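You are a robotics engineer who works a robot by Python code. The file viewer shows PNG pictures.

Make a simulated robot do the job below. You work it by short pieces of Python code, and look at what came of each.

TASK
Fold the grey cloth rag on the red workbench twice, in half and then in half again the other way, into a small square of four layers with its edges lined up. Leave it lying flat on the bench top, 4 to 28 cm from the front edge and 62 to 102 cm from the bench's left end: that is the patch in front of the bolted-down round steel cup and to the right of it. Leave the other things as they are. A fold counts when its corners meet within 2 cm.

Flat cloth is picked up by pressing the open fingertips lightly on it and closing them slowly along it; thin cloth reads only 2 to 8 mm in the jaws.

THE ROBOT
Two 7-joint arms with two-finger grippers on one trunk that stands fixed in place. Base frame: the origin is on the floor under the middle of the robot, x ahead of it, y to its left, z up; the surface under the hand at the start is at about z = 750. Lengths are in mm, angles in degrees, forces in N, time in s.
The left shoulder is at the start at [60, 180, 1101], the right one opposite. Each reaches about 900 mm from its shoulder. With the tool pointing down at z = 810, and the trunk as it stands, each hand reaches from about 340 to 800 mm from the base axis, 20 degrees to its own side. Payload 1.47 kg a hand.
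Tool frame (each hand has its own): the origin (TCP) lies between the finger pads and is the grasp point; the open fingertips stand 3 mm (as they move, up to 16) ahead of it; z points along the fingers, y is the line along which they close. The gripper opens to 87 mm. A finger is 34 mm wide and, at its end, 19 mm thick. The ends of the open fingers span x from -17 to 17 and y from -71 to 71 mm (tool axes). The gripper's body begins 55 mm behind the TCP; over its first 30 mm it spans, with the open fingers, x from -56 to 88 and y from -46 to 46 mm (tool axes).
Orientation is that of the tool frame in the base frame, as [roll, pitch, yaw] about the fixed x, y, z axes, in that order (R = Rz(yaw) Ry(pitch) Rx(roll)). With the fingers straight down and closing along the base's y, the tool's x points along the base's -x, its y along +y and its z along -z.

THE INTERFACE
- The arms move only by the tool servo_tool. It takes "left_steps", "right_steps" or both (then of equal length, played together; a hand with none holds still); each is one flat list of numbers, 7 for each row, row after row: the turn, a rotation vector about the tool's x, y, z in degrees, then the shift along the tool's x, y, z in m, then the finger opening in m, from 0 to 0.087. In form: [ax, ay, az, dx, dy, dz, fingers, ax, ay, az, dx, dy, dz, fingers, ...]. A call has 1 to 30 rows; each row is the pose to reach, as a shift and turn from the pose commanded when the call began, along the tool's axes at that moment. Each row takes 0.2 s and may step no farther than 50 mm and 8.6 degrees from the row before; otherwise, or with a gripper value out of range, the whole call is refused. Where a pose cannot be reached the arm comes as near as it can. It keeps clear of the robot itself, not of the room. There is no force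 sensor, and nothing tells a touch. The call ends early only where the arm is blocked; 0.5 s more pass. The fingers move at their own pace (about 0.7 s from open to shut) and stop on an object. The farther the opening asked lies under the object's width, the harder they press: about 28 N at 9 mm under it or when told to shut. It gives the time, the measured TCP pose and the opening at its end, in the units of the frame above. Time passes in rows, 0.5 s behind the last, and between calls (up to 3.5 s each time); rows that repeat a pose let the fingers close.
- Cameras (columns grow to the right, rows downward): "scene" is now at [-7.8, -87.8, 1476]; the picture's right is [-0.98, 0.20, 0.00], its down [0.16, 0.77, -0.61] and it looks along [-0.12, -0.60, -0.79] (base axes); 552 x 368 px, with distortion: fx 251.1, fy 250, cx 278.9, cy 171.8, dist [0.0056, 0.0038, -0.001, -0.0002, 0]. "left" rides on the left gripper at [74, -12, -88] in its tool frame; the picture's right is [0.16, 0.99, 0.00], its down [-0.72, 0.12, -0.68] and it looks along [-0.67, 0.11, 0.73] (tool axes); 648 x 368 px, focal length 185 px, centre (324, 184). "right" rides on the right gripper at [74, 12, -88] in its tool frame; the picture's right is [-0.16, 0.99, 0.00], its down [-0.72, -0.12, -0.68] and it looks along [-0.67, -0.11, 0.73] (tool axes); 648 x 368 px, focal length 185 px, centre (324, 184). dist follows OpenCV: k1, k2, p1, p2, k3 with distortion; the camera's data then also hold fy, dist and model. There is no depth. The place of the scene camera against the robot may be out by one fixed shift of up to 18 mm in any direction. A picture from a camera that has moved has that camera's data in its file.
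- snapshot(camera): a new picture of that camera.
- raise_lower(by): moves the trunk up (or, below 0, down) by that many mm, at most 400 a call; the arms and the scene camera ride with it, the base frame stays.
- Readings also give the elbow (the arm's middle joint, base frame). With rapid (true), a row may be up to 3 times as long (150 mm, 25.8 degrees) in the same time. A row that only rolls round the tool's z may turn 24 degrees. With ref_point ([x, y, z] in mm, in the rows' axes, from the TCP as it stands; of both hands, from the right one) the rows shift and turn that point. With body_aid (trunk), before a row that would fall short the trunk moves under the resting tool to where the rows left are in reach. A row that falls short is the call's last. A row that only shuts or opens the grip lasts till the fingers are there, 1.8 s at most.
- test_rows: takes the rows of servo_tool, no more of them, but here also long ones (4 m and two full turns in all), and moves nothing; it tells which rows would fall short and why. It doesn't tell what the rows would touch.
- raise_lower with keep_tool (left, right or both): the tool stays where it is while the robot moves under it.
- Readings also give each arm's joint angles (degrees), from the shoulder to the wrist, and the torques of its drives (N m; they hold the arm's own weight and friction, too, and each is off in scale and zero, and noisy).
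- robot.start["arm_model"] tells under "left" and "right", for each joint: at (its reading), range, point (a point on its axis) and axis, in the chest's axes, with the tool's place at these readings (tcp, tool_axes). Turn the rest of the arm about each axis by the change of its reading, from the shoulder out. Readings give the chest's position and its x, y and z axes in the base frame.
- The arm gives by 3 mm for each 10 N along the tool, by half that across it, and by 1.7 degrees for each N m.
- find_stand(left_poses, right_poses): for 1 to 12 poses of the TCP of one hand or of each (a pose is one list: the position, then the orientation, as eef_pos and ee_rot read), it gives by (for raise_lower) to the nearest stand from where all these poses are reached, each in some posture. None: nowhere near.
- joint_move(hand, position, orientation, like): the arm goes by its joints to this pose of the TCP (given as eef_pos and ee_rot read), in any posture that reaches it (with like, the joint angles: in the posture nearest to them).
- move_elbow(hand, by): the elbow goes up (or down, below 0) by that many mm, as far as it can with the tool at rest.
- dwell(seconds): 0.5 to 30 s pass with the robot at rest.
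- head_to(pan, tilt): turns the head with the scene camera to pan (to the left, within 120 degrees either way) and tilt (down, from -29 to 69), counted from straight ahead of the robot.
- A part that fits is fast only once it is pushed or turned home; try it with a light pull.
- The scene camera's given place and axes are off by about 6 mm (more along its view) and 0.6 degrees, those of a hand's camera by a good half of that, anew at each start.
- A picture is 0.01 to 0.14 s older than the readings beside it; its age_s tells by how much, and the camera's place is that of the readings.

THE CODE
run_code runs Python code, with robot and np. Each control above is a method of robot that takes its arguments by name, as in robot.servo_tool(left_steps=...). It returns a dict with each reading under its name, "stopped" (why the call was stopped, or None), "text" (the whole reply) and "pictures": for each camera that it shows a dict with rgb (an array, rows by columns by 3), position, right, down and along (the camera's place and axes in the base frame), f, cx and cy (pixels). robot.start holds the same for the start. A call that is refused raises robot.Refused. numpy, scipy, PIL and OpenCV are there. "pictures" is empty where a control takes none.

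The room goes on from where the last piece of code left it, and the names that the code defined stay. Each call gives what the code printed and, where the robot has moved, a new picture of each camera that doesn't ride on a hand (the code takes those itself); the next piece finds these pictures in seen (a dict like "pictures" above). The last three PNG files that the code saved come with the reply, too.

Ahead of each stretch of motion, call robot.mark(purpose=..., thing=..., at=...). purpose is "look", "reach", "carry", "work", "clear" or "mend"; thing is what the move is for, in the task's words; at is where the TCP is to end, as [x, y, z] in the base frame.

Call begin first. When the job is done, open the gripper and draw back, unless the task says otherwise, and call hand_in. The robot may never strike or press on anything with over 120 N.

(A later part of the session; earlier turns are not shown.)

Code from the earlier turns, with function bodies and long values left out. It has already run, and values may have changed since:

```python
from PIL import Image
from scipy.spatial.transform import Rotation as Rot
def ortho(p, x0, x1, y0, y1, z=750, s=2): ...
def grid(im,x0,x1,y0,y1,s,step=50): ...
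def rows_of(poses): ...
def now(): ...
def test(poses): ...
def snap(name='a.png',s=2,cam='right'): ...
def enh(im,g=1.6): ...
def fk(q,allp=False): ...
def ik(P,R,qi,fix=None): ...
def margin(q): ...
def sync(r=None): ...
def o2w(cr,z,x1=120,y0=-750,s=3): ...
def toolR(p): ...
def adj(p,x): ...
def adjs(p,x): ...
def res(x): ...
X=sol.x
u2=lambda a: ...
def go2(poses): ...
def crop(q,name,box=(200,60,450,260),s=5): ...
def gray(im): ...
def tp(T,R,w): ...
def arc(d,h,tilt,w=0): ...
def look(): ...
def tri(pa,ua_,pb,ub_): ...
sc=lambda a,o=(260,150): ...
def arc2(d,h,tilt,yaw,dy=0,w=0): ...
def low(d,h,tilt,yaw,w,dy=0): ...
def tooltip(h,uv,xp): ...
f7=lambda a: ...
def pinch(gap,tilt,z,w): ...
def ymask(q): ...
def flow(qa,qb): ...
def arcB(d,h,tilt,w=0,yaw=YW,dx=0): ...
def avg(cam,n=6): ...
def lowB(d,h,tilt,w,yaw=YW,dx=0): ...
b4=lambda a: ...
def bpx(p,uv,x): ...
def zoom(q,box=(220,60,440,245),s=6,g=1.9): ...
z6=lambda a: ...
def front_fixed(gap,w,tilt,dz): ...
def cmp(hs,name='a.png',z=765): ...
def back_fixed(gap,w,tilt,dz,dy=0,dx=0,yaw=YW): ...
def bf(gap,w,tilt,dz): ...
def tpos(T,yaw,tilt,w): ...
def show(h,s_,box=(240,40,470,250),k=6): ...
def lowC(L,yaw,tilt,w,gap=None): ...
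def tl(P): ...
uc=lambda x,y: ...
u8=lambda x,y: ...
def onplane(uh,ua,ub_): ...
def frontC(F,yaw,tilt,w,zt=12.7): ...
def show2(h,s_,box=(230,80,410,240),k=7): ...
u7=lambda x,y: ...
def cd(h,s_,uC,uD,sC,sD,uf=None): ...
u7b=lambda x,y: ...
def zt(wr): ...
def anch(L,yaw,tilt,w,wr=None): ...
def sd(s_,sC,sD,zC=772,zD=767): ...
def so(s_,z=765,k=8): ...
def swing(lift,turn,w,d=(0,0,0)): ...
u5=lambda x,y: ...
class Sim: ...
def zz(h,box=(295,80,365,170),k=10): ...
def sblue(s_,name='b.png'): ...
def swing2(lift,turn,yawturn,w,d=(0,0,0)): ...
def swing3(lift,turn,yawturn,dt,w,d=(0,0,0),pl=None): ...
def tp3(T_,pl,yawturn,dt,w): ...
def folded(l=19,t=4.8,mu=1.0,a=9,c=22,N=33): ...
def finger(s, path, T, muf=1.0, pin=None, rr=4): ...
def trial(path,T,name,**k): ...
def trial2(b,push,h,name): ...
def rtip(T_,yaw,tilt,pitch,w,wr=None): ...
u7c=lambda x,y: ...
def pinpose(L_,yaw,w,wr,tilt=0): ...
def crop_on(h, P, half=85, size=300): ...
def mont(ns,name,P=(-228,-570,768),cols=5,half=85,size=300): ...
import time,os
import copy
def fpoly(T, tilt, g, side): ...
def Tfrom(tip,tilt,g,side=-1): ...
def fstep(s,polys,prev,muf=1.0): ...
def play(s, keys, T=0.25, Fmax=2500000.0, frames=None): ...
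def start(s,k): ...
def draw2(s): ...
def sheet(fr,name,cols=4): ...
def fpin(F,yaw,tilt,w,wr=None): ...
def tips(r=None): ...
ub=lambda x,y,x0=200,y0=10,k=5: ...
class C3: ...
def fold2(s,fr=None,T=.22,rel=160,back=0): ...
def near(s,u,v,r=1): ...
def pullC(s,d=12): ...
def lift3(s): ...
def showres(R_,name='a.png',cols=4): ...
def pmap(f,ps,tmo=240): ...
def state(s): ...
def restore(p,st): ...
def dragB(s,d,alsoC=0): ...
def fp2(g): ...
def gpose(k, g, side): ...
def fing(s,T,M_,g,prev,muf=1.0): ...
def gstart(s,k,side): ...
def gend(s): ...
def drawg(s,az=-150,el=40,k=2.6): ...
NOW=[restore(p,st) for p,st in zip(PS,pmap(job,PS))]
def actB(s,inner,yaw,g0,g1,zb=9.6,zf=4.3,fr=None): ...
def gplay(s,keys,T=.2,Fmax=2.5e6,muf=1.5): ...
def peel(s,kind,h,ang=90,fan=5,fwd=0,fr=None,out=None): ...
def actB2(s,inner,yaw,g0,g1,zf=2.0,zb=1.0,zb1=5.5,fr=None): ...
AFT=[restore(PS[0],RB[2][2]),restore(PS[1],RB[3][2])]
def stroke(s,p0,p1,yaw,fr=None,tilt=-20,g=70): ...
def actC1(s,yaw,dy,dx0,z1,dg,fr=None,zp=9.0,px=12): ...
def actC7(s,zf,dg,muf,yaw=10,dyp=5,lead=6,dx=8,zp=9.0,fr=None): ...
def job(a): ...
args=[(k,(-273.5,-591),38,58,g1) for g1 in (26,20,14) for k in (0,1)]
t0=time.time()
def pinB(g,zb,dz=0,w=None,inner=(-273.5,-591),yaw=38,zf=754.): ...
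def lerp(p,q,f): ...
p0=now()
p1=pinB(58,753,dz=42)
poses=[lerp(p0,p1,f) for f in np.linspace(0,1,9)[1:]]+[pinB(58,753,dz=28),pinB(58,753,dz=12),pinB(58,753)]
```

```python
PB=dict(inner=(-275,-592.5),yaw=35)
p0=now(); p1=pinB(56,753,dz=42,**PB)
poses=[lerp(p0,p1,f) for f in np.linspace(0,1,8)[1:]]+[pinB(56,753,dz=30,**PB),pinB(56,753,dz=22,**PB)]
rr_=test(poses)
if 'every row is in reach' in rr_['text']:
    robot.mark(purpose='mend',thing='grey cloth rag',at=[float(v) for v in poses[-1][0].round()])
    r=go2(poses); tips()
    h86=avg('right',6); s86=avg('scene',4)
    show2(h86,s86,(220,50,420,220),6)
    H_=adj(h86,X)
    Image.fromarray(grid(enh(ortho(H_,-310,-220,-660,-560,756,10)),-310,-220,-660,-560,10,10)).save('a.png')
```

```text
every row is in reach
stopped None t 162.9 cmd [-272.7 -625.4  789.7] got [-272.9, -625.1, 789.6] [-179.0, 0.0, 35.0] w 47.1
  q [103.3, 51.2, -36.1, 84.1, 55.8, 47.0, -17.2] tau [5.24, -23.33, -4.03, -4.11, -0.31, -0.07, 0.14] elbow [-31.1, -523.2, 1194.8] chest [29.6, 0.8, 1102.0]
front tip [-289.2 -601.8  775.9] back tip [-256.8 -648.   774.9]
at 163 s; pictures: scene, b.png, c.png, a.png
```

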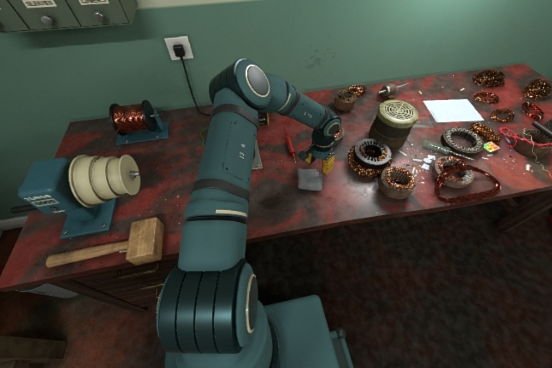

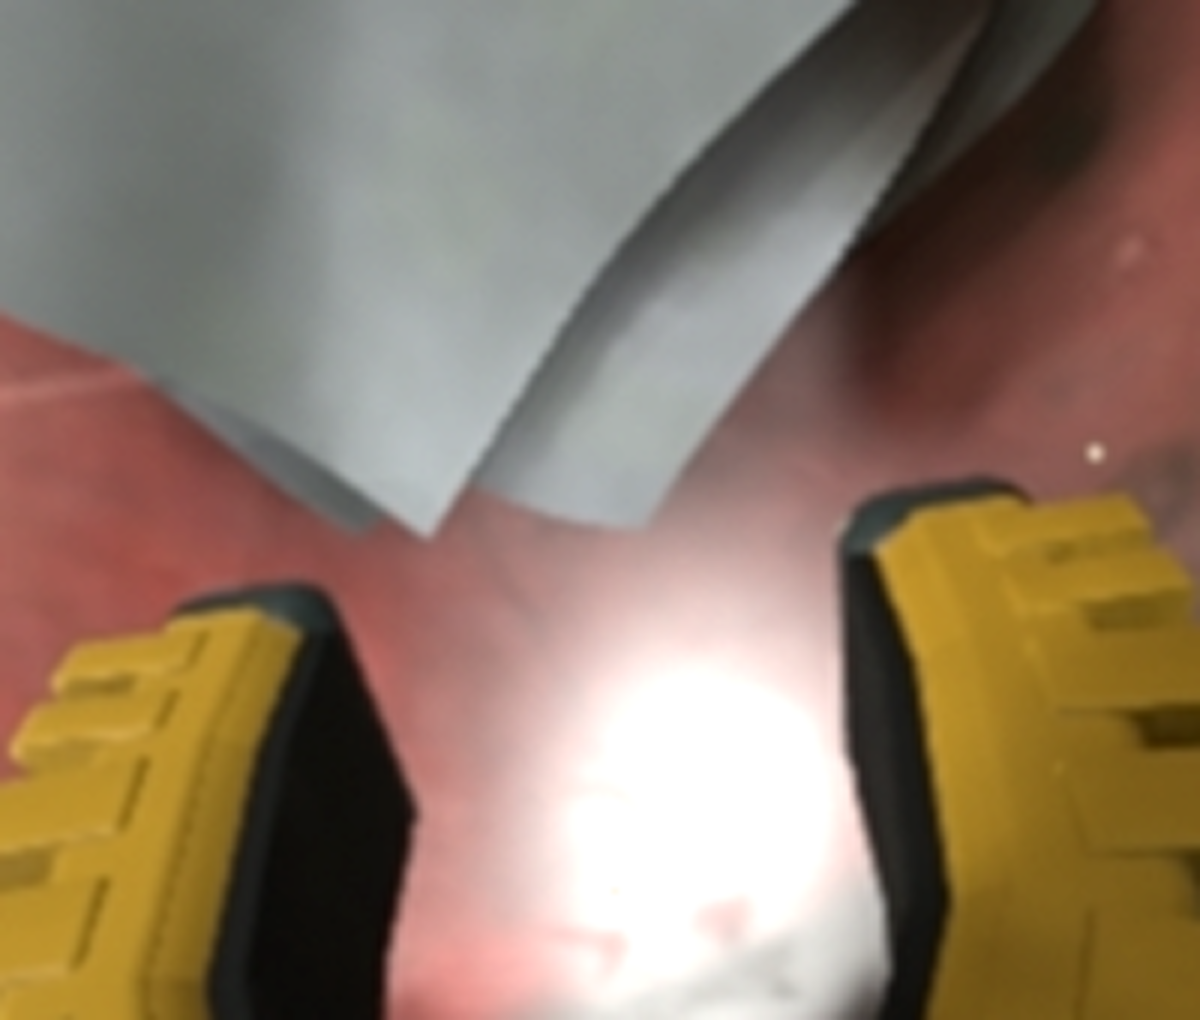

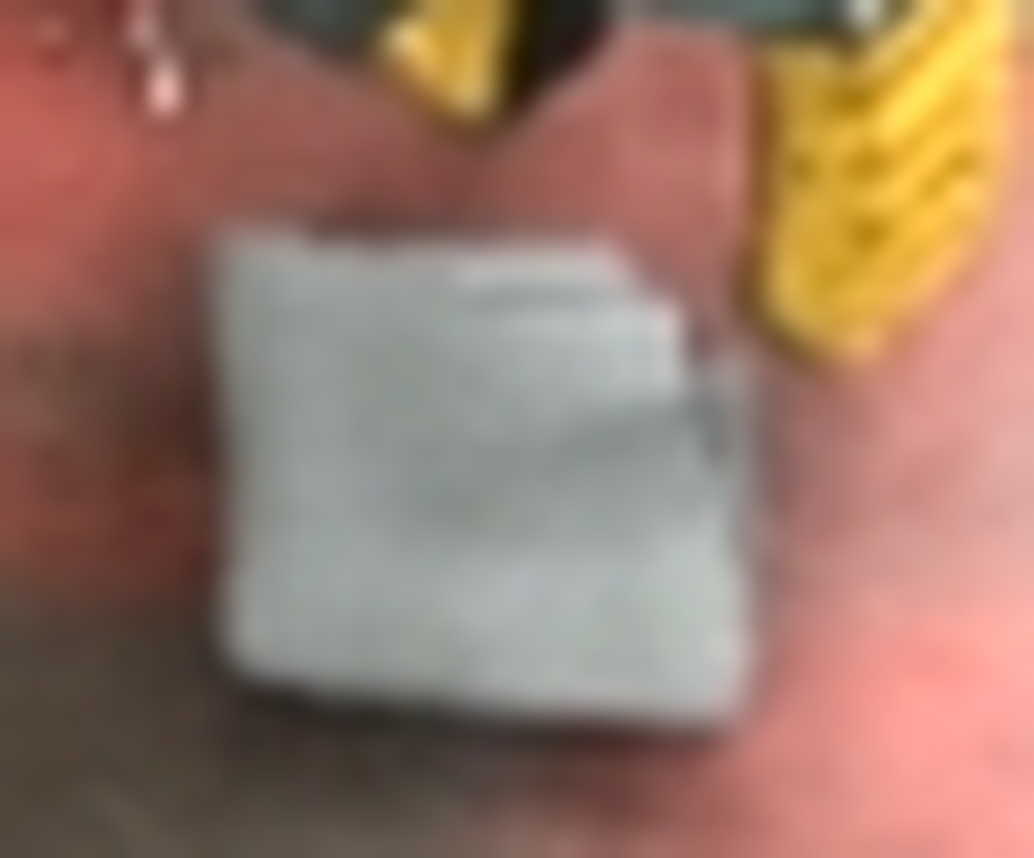

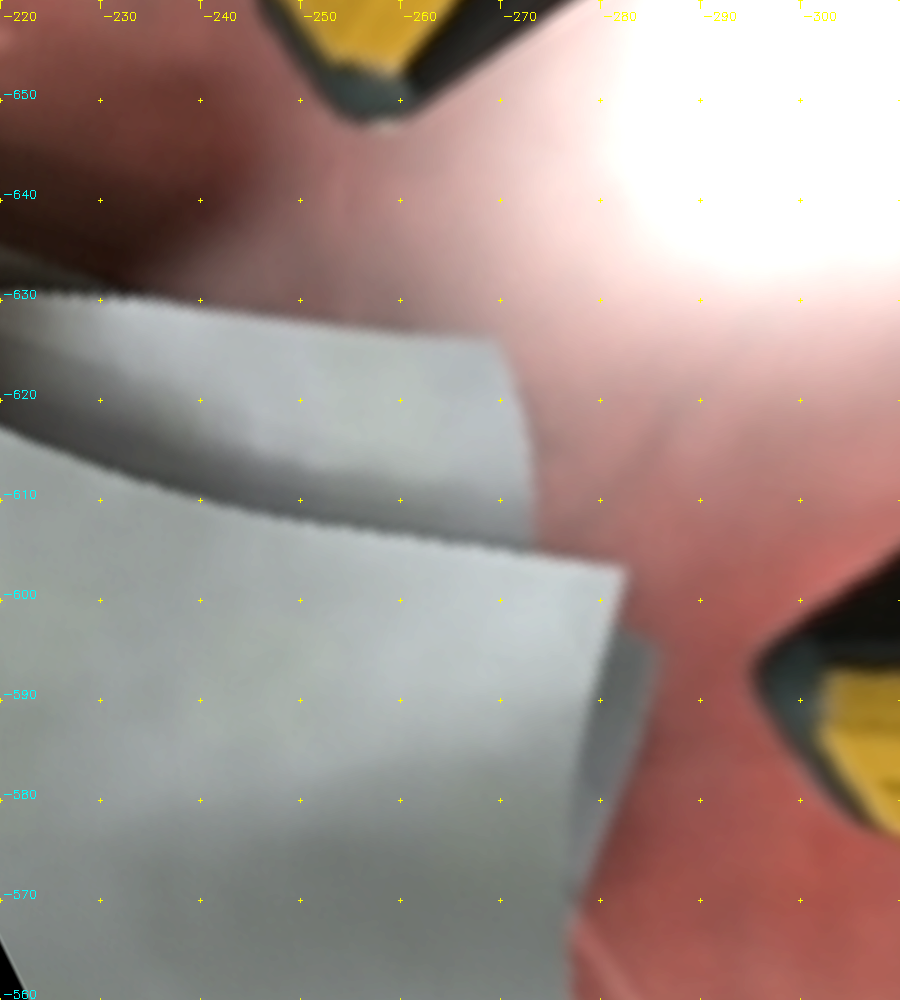

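```python
PB=dict(inner=(-275.5,-588),yaw=35)
poses=[pinB(60,753.5,dz=d,**PB) for d in (18,9,3,0)]
robot.mark(purpose='mend',thing='grey cloth rag',at=[float(v) for v in poses[-1][0].round()])
r=go2(poses); tips()
h87=avg('right',6); s87=avg('scene',4)
show2(h87,s87,(220,50,420,220),6)
```

```text
stopped None t 164.2 cmd [-272.2 -622.4  767.5] got [-272.7, -622.4, 766.6] [-179.7, 0.0, 35.0] w 50.1
  q [104.3, 53.3, -34.1, 83.6, 57.7, 45.3, -18.7] tau [4.73, -23.53, -4.32, -3.89, -0.4, 0.08, 0.14] elbow [-37.7, -522.4, 1177.7] chest [29.6, 0.8, 1102.0]
front tip [-290.  -597.7  753. ] back tip [-255.5 -647.   752.7]
at 164 s; pictures: scene, b.png, c.png
```

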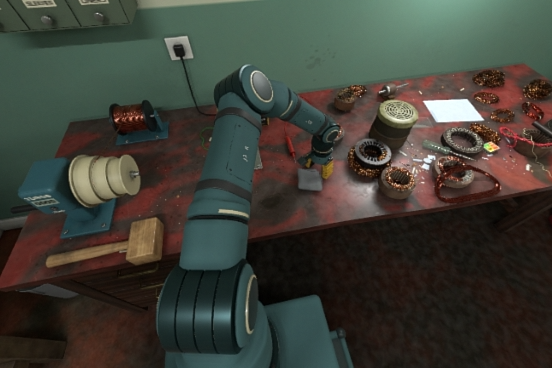

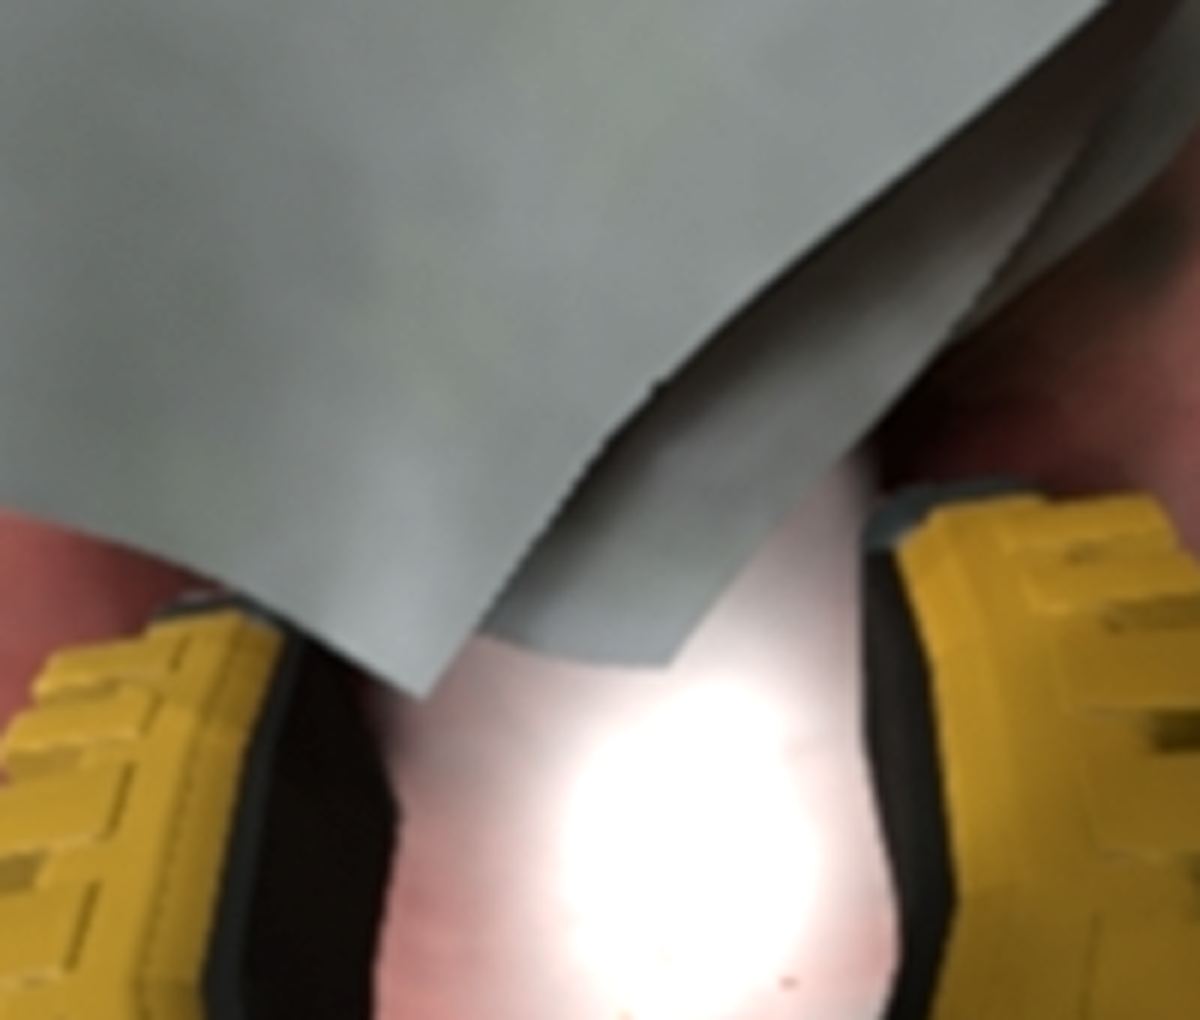

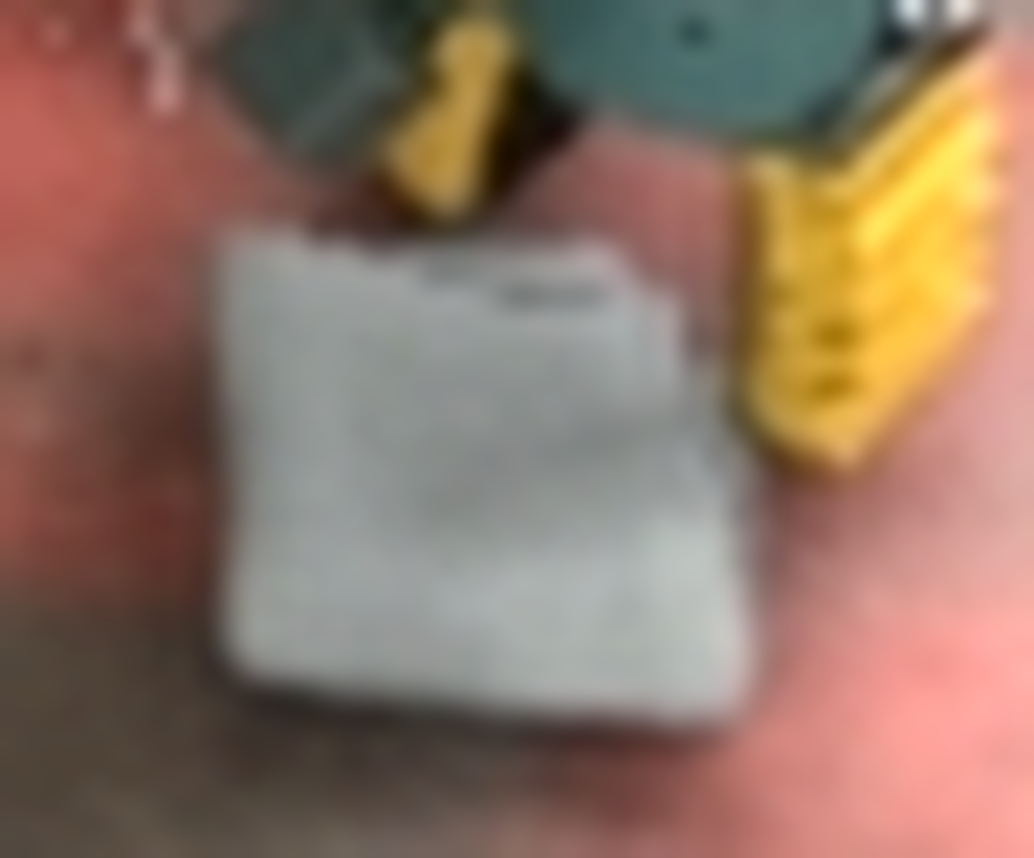

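```python
def closeB(ws,wr0,zbs,zf=754.):
    out=[]; wr=wr0
    for w,zb in zip(ws,zbs):
        out.append(pinB(1.2*wr,zb,w=w,zf=zf,**PB)); wr=w+1.3
    return out
poses=closeB([45,41.5,38,34.5,31,31],50.1,[754]*6)
robot.mark(purpose='mend',thing='grey cloth rag',at=[float(v) for v in poses[-1][0].round()])
r=go2(poses); tips()
h88=avg('right',6); s88=avg('scene',4)
show2(h88,s88,(220,50,420,220),6)
```

```text
stopped None t 165.7 cmd [-278.3 -613.6  769.7] got [-278.5, -613.0, 769.6] [179.8, 0.1, 34.9] w 32.1
  q [105.6, 52.6, -33.4, 85.2, 58.5, 44.6, -21.1] tau [5.42, -23.85, -4.05, -3.71, -0.31, -0.01, 0.14] elbow [-44.2, -518.8, 1189.5] chest [29.6, 0.7, 1102.0]
front tip [-289.5 -597.3  753.8] back tip [-267.5 -628.9  754. ]
at 166 s; pictures: scene, b.png, c.png
```

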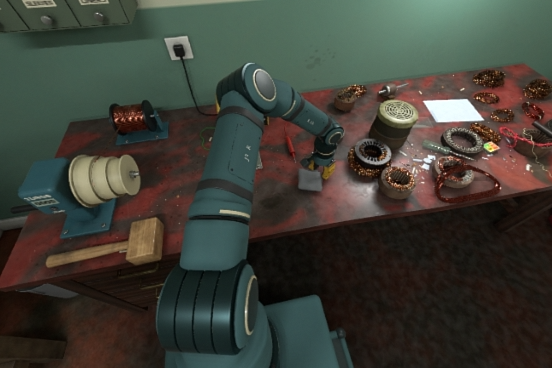

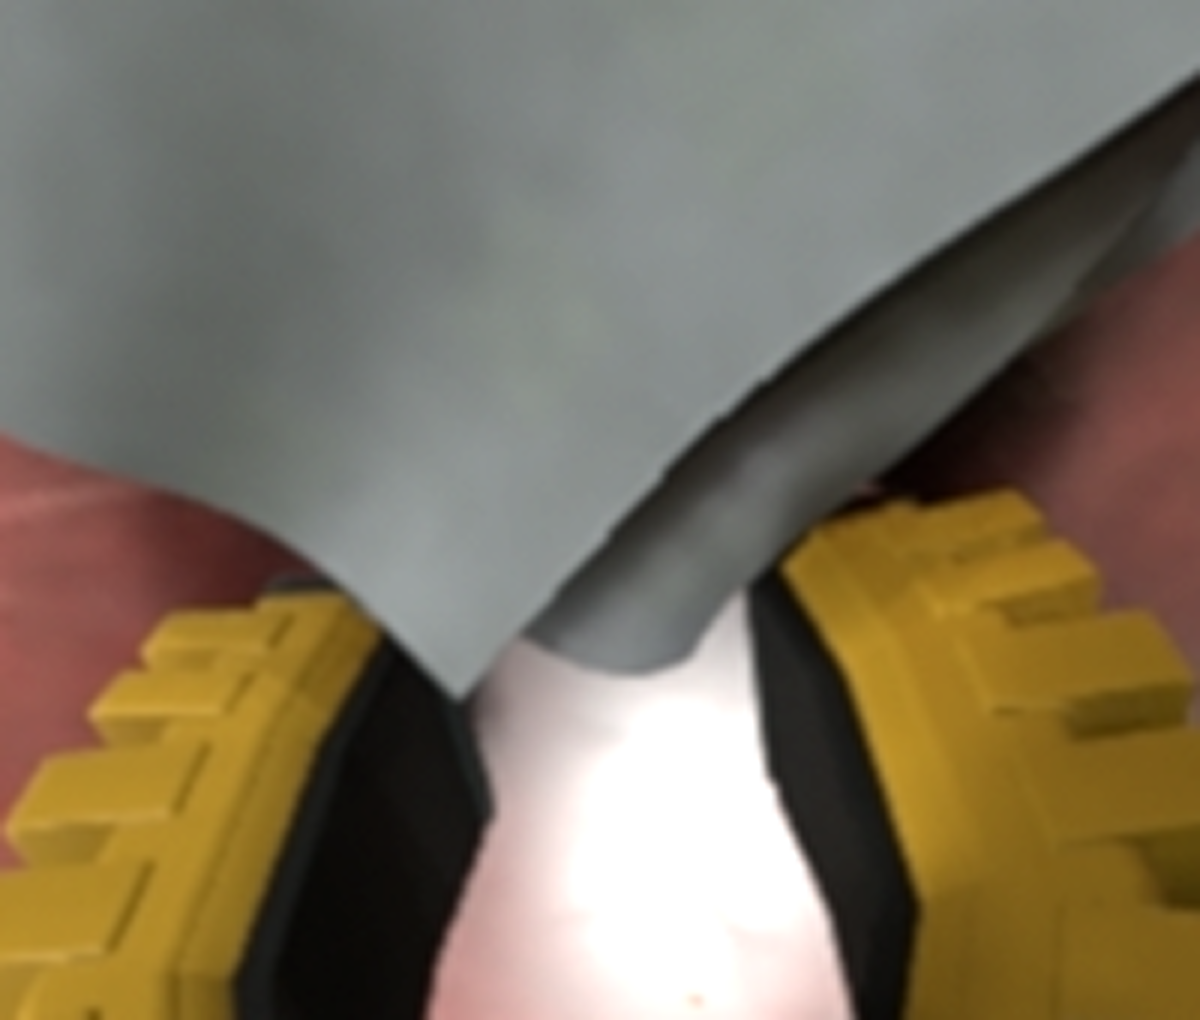

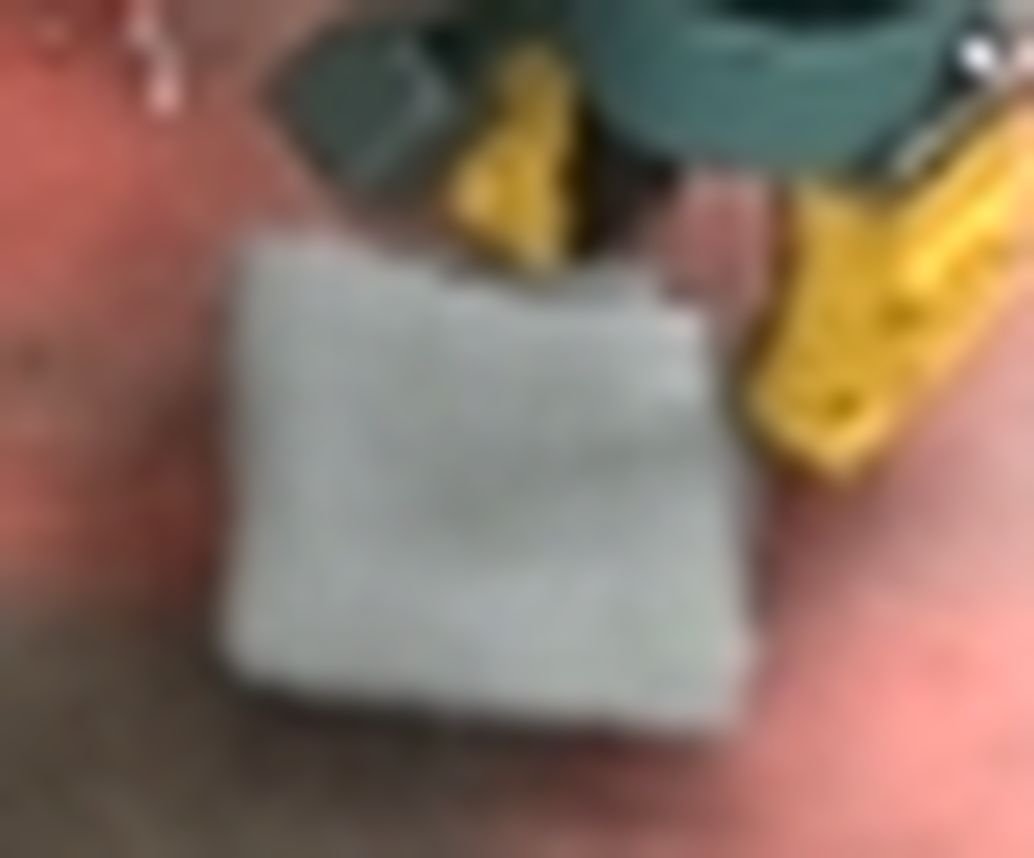

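```python
poses=closeB([27.5,24,20.5,17,17],32.1,[754,754,755,756,756])
robot.mark(purpose='mend',thing='grey cloth rag',at=[float(v) for v in poses[-1][0].round()])
r=go2(poses); tips()
h89=avg('right',4); s89=avg('scene',4)
show2(h89,s89,(220,50,420,220),6)
```

```text
stopped None t 167.6 cmd [-284.  -605.5  770.9] got [-283.9, -605.0, 770.1] [174.7, -0.2, 34.8] w 18.0
  q [110.4, 51.5, -29.3, 86.6, 62.9, 45.1, -28.0] tau [5.07, -23.74, -4.31, -4.75, -0.42, 0.2, 0.18] elbow [-64.8, -511.7, 1194.7] chest [29.5, 0.7, 1102.0]
front tip [-289.1 -597.3  753.2] back tip [-276.9 -615.   755.2]
at 168 s; pictures: scene, b.png, c.png
```

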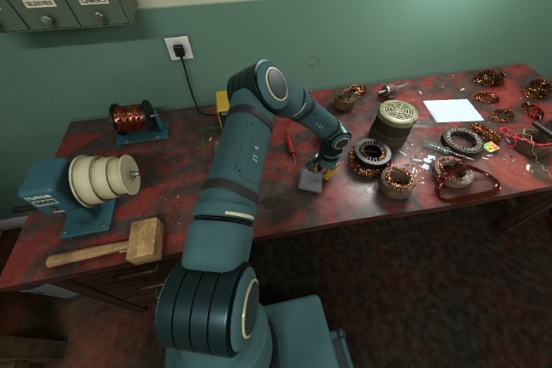

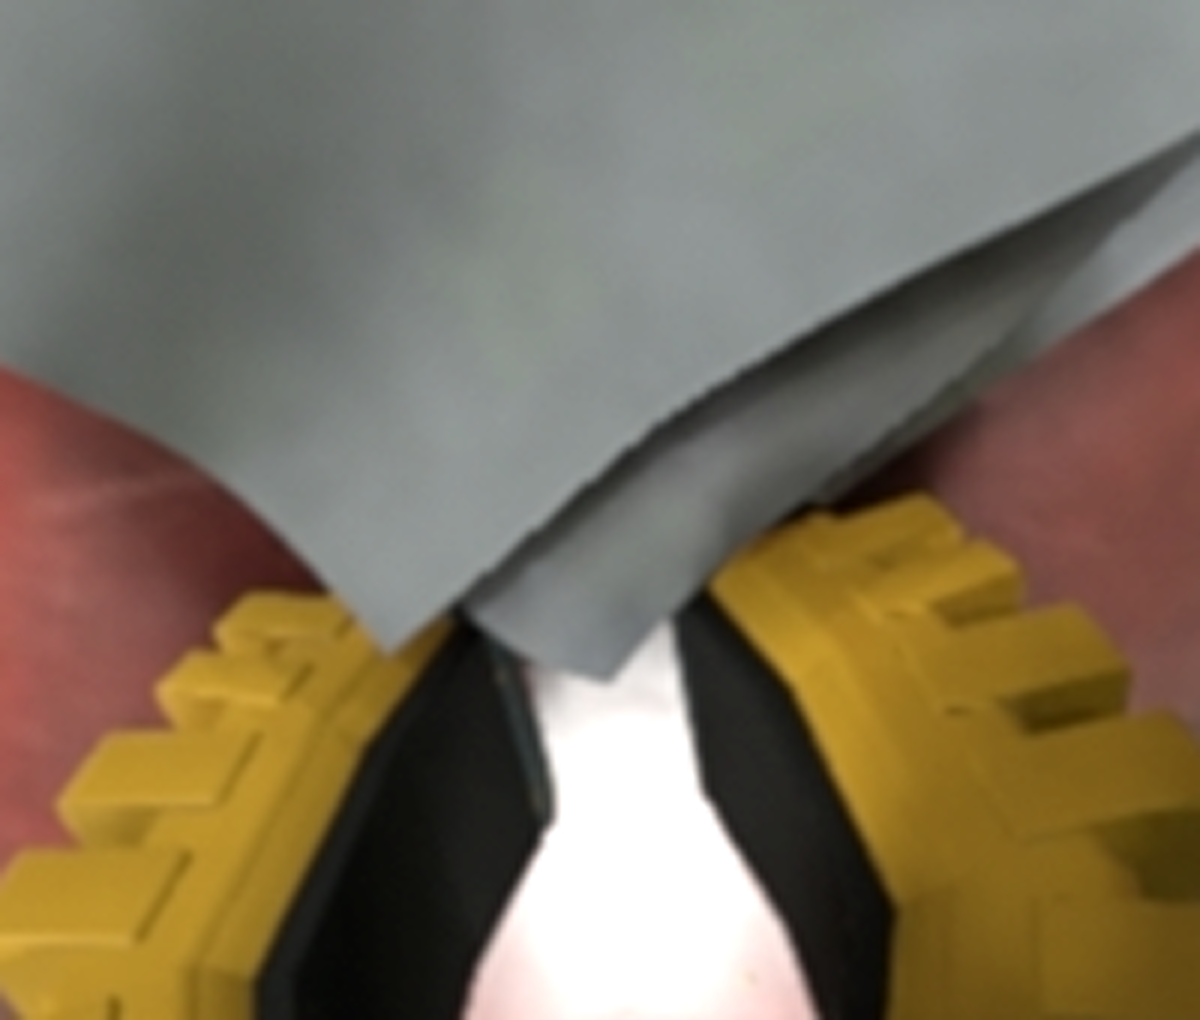

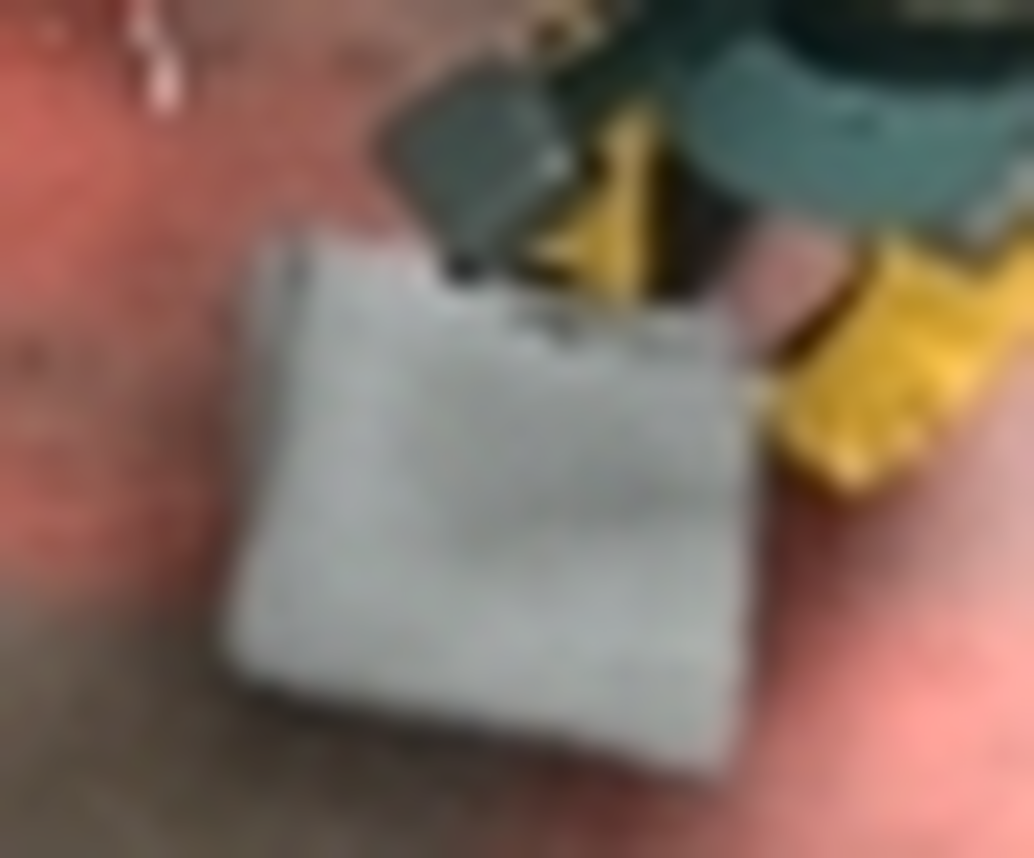

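```python
poses=closeB([21,25,29,34,40,40],18,[756,756,756,757,758,758])
robot.mark(purpose='clear',thing='grey cloth rag',at=[float(v) for v in poses[-1][0].round()])
r=go2(poses); tips()
h90=avg('right',6); s90=avg('scene',6)
show2(h90,s90,(220,50,420,220),6)
H_=adj(h90,X)
Image.fromarray(np.hstack([grid(enh(ortho(adj(h,X),-300,-220,-650,-560,764,8)),-300,-220,-650,-560,8,10) for h in (h87,h90)])).save('a.png')
```

```text
stopped None t 169.3 cmd [-275.9 -617.   770.9] got [-276.1, -616.9, 771.3] [175.2, 0.1, 34.8] w 41.7
  q [108.6, 51.5, -30.0, 85.9, 62.1, 44.7, -25.6] tau [5.41, -23.63, -3.95, -4.22, -0.39, 0.08, 0.22] elbow [-54.1, -514.6, 1195.7] chest [29.5, 0.7, 1102.0]
front tip [-289.6 -597.5  754.4] back tip [-261.2 -638.4  758.6]
at 169 s; pictures: scene, b.png, c.png, a.png
```

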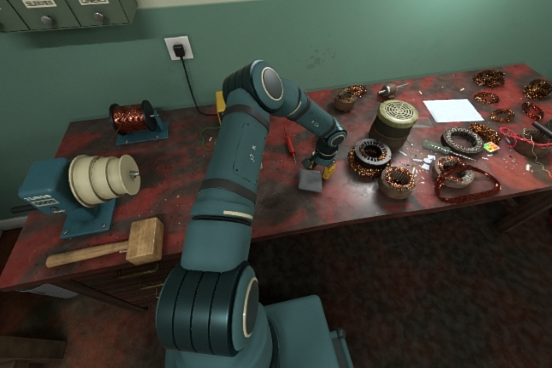

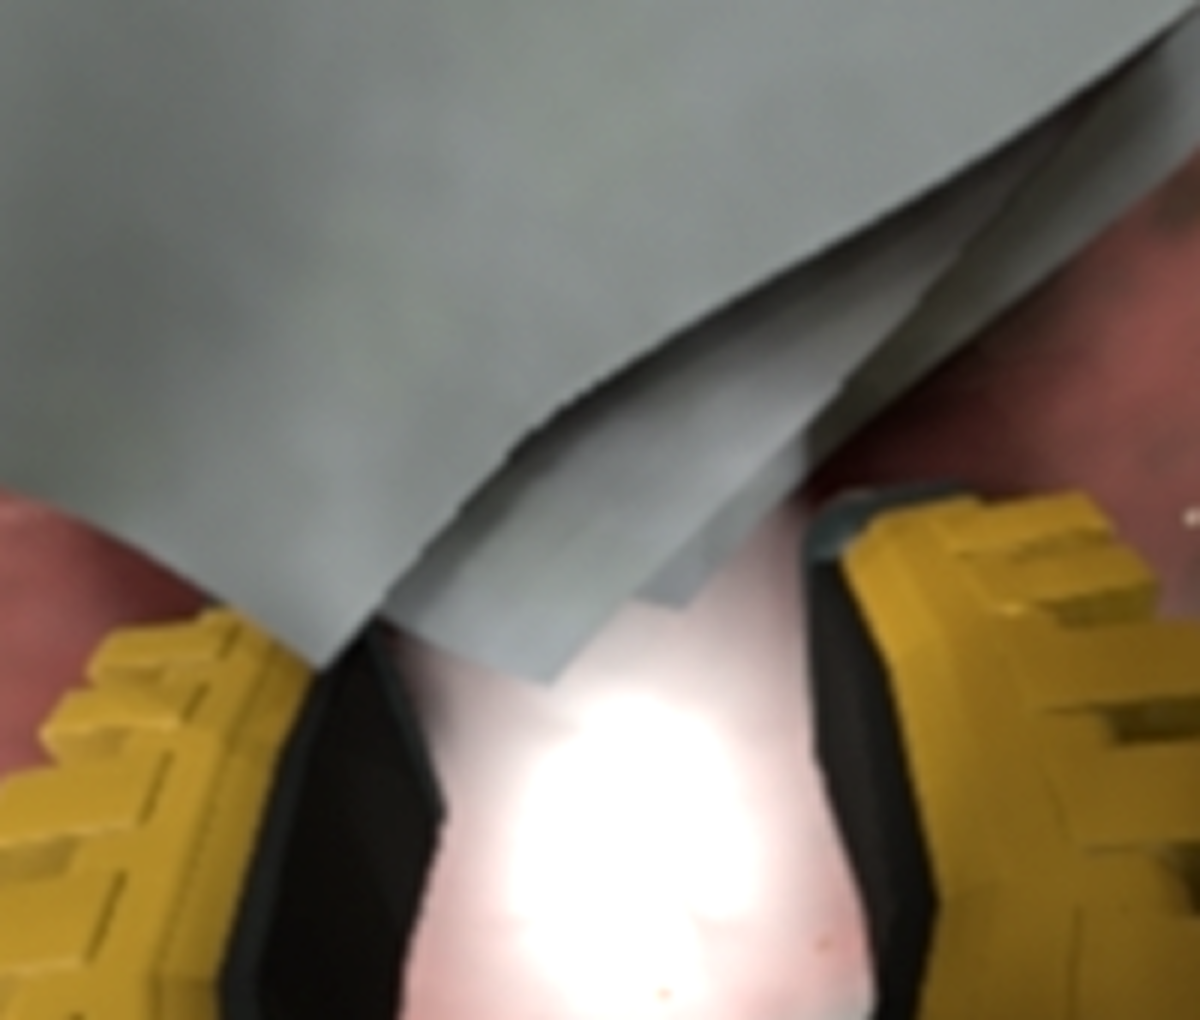

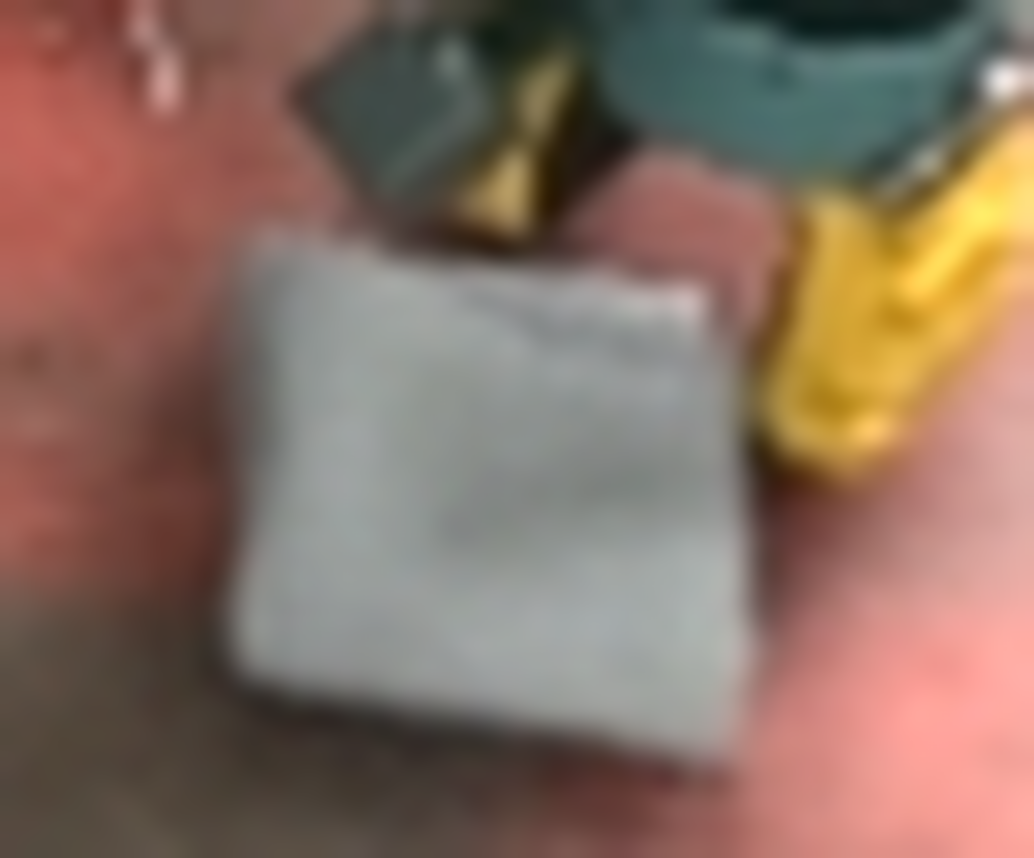

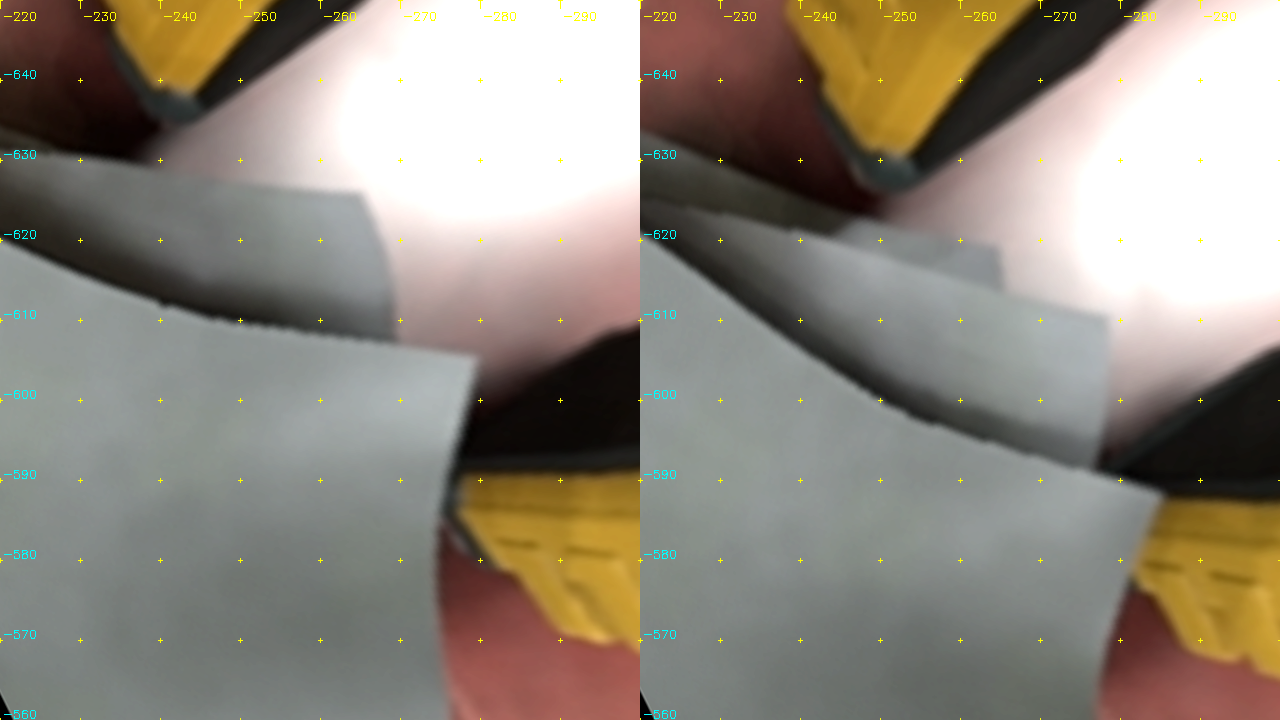

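```python
poses=closeB([35,30,25,21,17,13,9,9],41.5,[755,754,753.5,753.5,754,755,756,756])
robot.mark(purpose='mend',thing='grey cloth rag',at=[float(v) for v in poses[-1][0].round()])
r=go2(poses); tips()
h91=avg('right',4); s91=avg('scene',4)
show2(h91,s91,(220,50,420,220),6)
```

```text
stopped None t 171.6 cmd [-287.4 -600.7  770.4] got [-287.9, -602.8, 770.8] [170.8, 0.1, 34.9] w 9.9
  q [113.4, 50.9, -27.0, 87.8, 66.8, 45.8, -33.6] tau [5.97, -23.04, -3.97, -4.17, -0.32, 0.16, 0.14] elbow [-78.4, -503.9, 1200.3] chest [30.5, -0.2, 1100.4]
front tip [-289.8 -600.1  754.4] back tip [-283.1 -609.7  756.3]
at 172 s; pictures: scene, b.png, c.png
```

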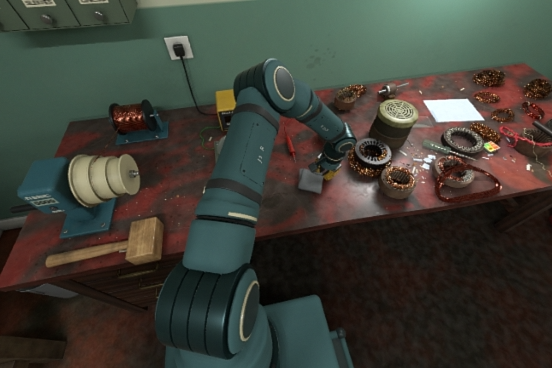

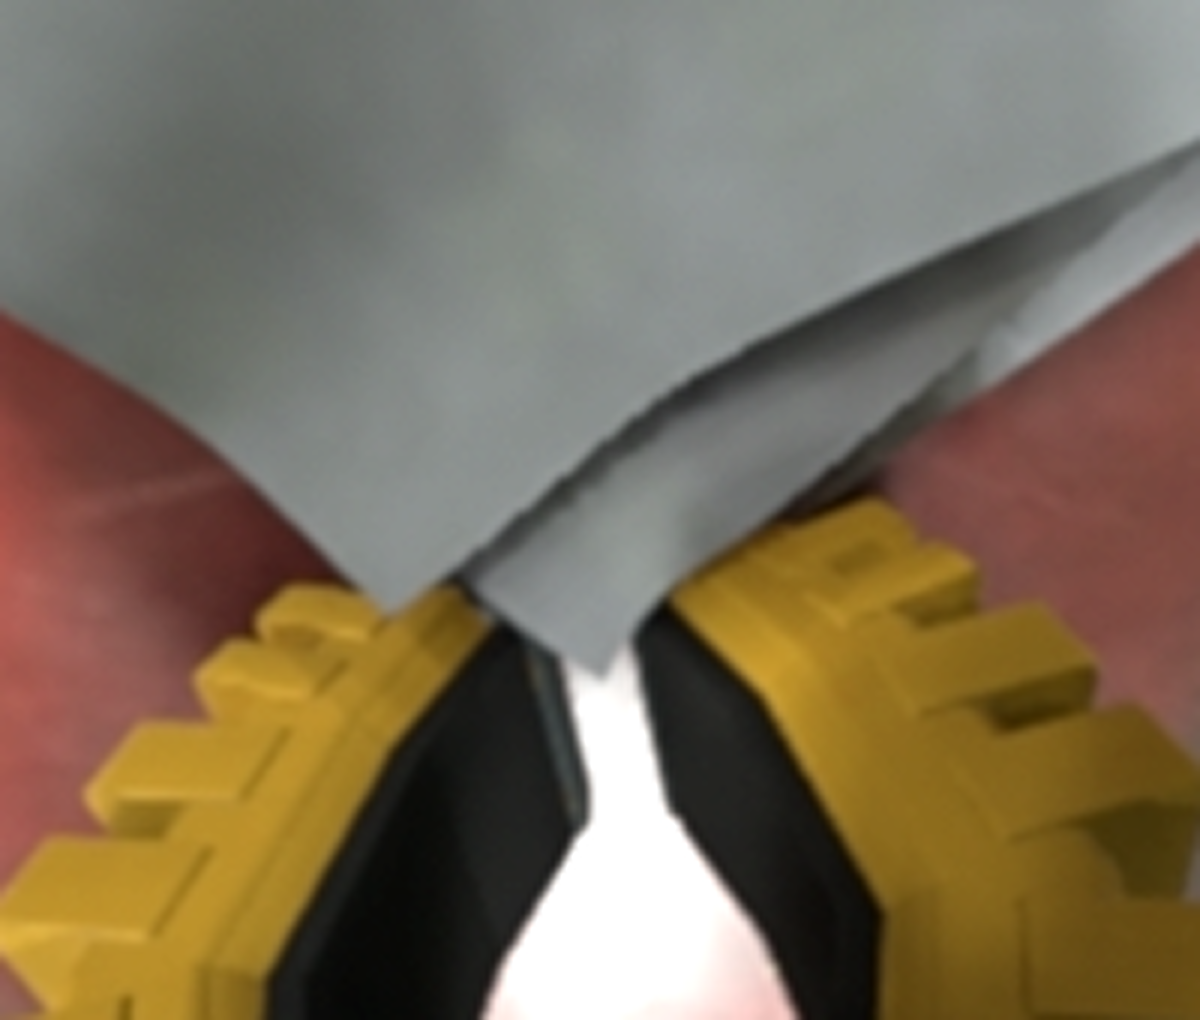

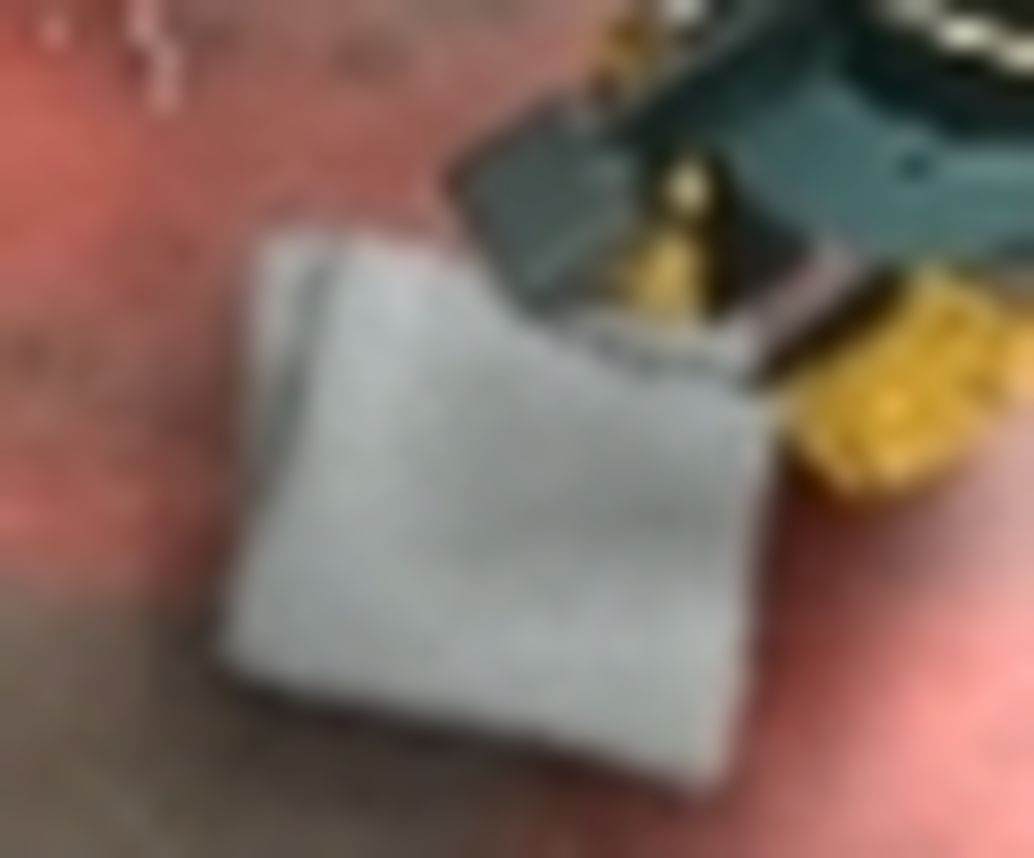

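```python
poses=closeB([13,17,21,26,32,39,39],9.9,[756,756,756,756,757,758,758])
robot.mark(purpose='clear',thing='grey cloth rag',at=[float(v) for v in poses[-1][0].round()])
r=go2(poses); tips()
h92=avg('right',6); s92=avg('scene',6)
show2(h92,s92,(220,50,420,220),6)
Image.fromarray(np.hstack([grid(enh(ortho(adj(h,X),-300,-220,-650,-560,764,8)),-300,-220,-650,-560,8,10) for h in (h90,h92)])).save('a.png')
```

```text
stopped None t 173.5 cmd [-276.3 -616.5  771. ] got [-276.8, -616.0, 771.1] [175.3, 0.0, 34.9] w 40.6
  q [108.4, 51.4, -30.4, 86.0, 62.1, 45.2, -25.7] tau [5.39, -23.59, -4.03, -4.45, -0.38, 0.21, 0.2] elbow [-55.4, -517.2, 1194.2] chest [30.5, -0.1, 1100.4]
front tip [-290.  -597.1  754.2] back tip [-262.2 -636.9  758.1]
at 173 s; pictures: scene, b.png, c.png, a.png
```

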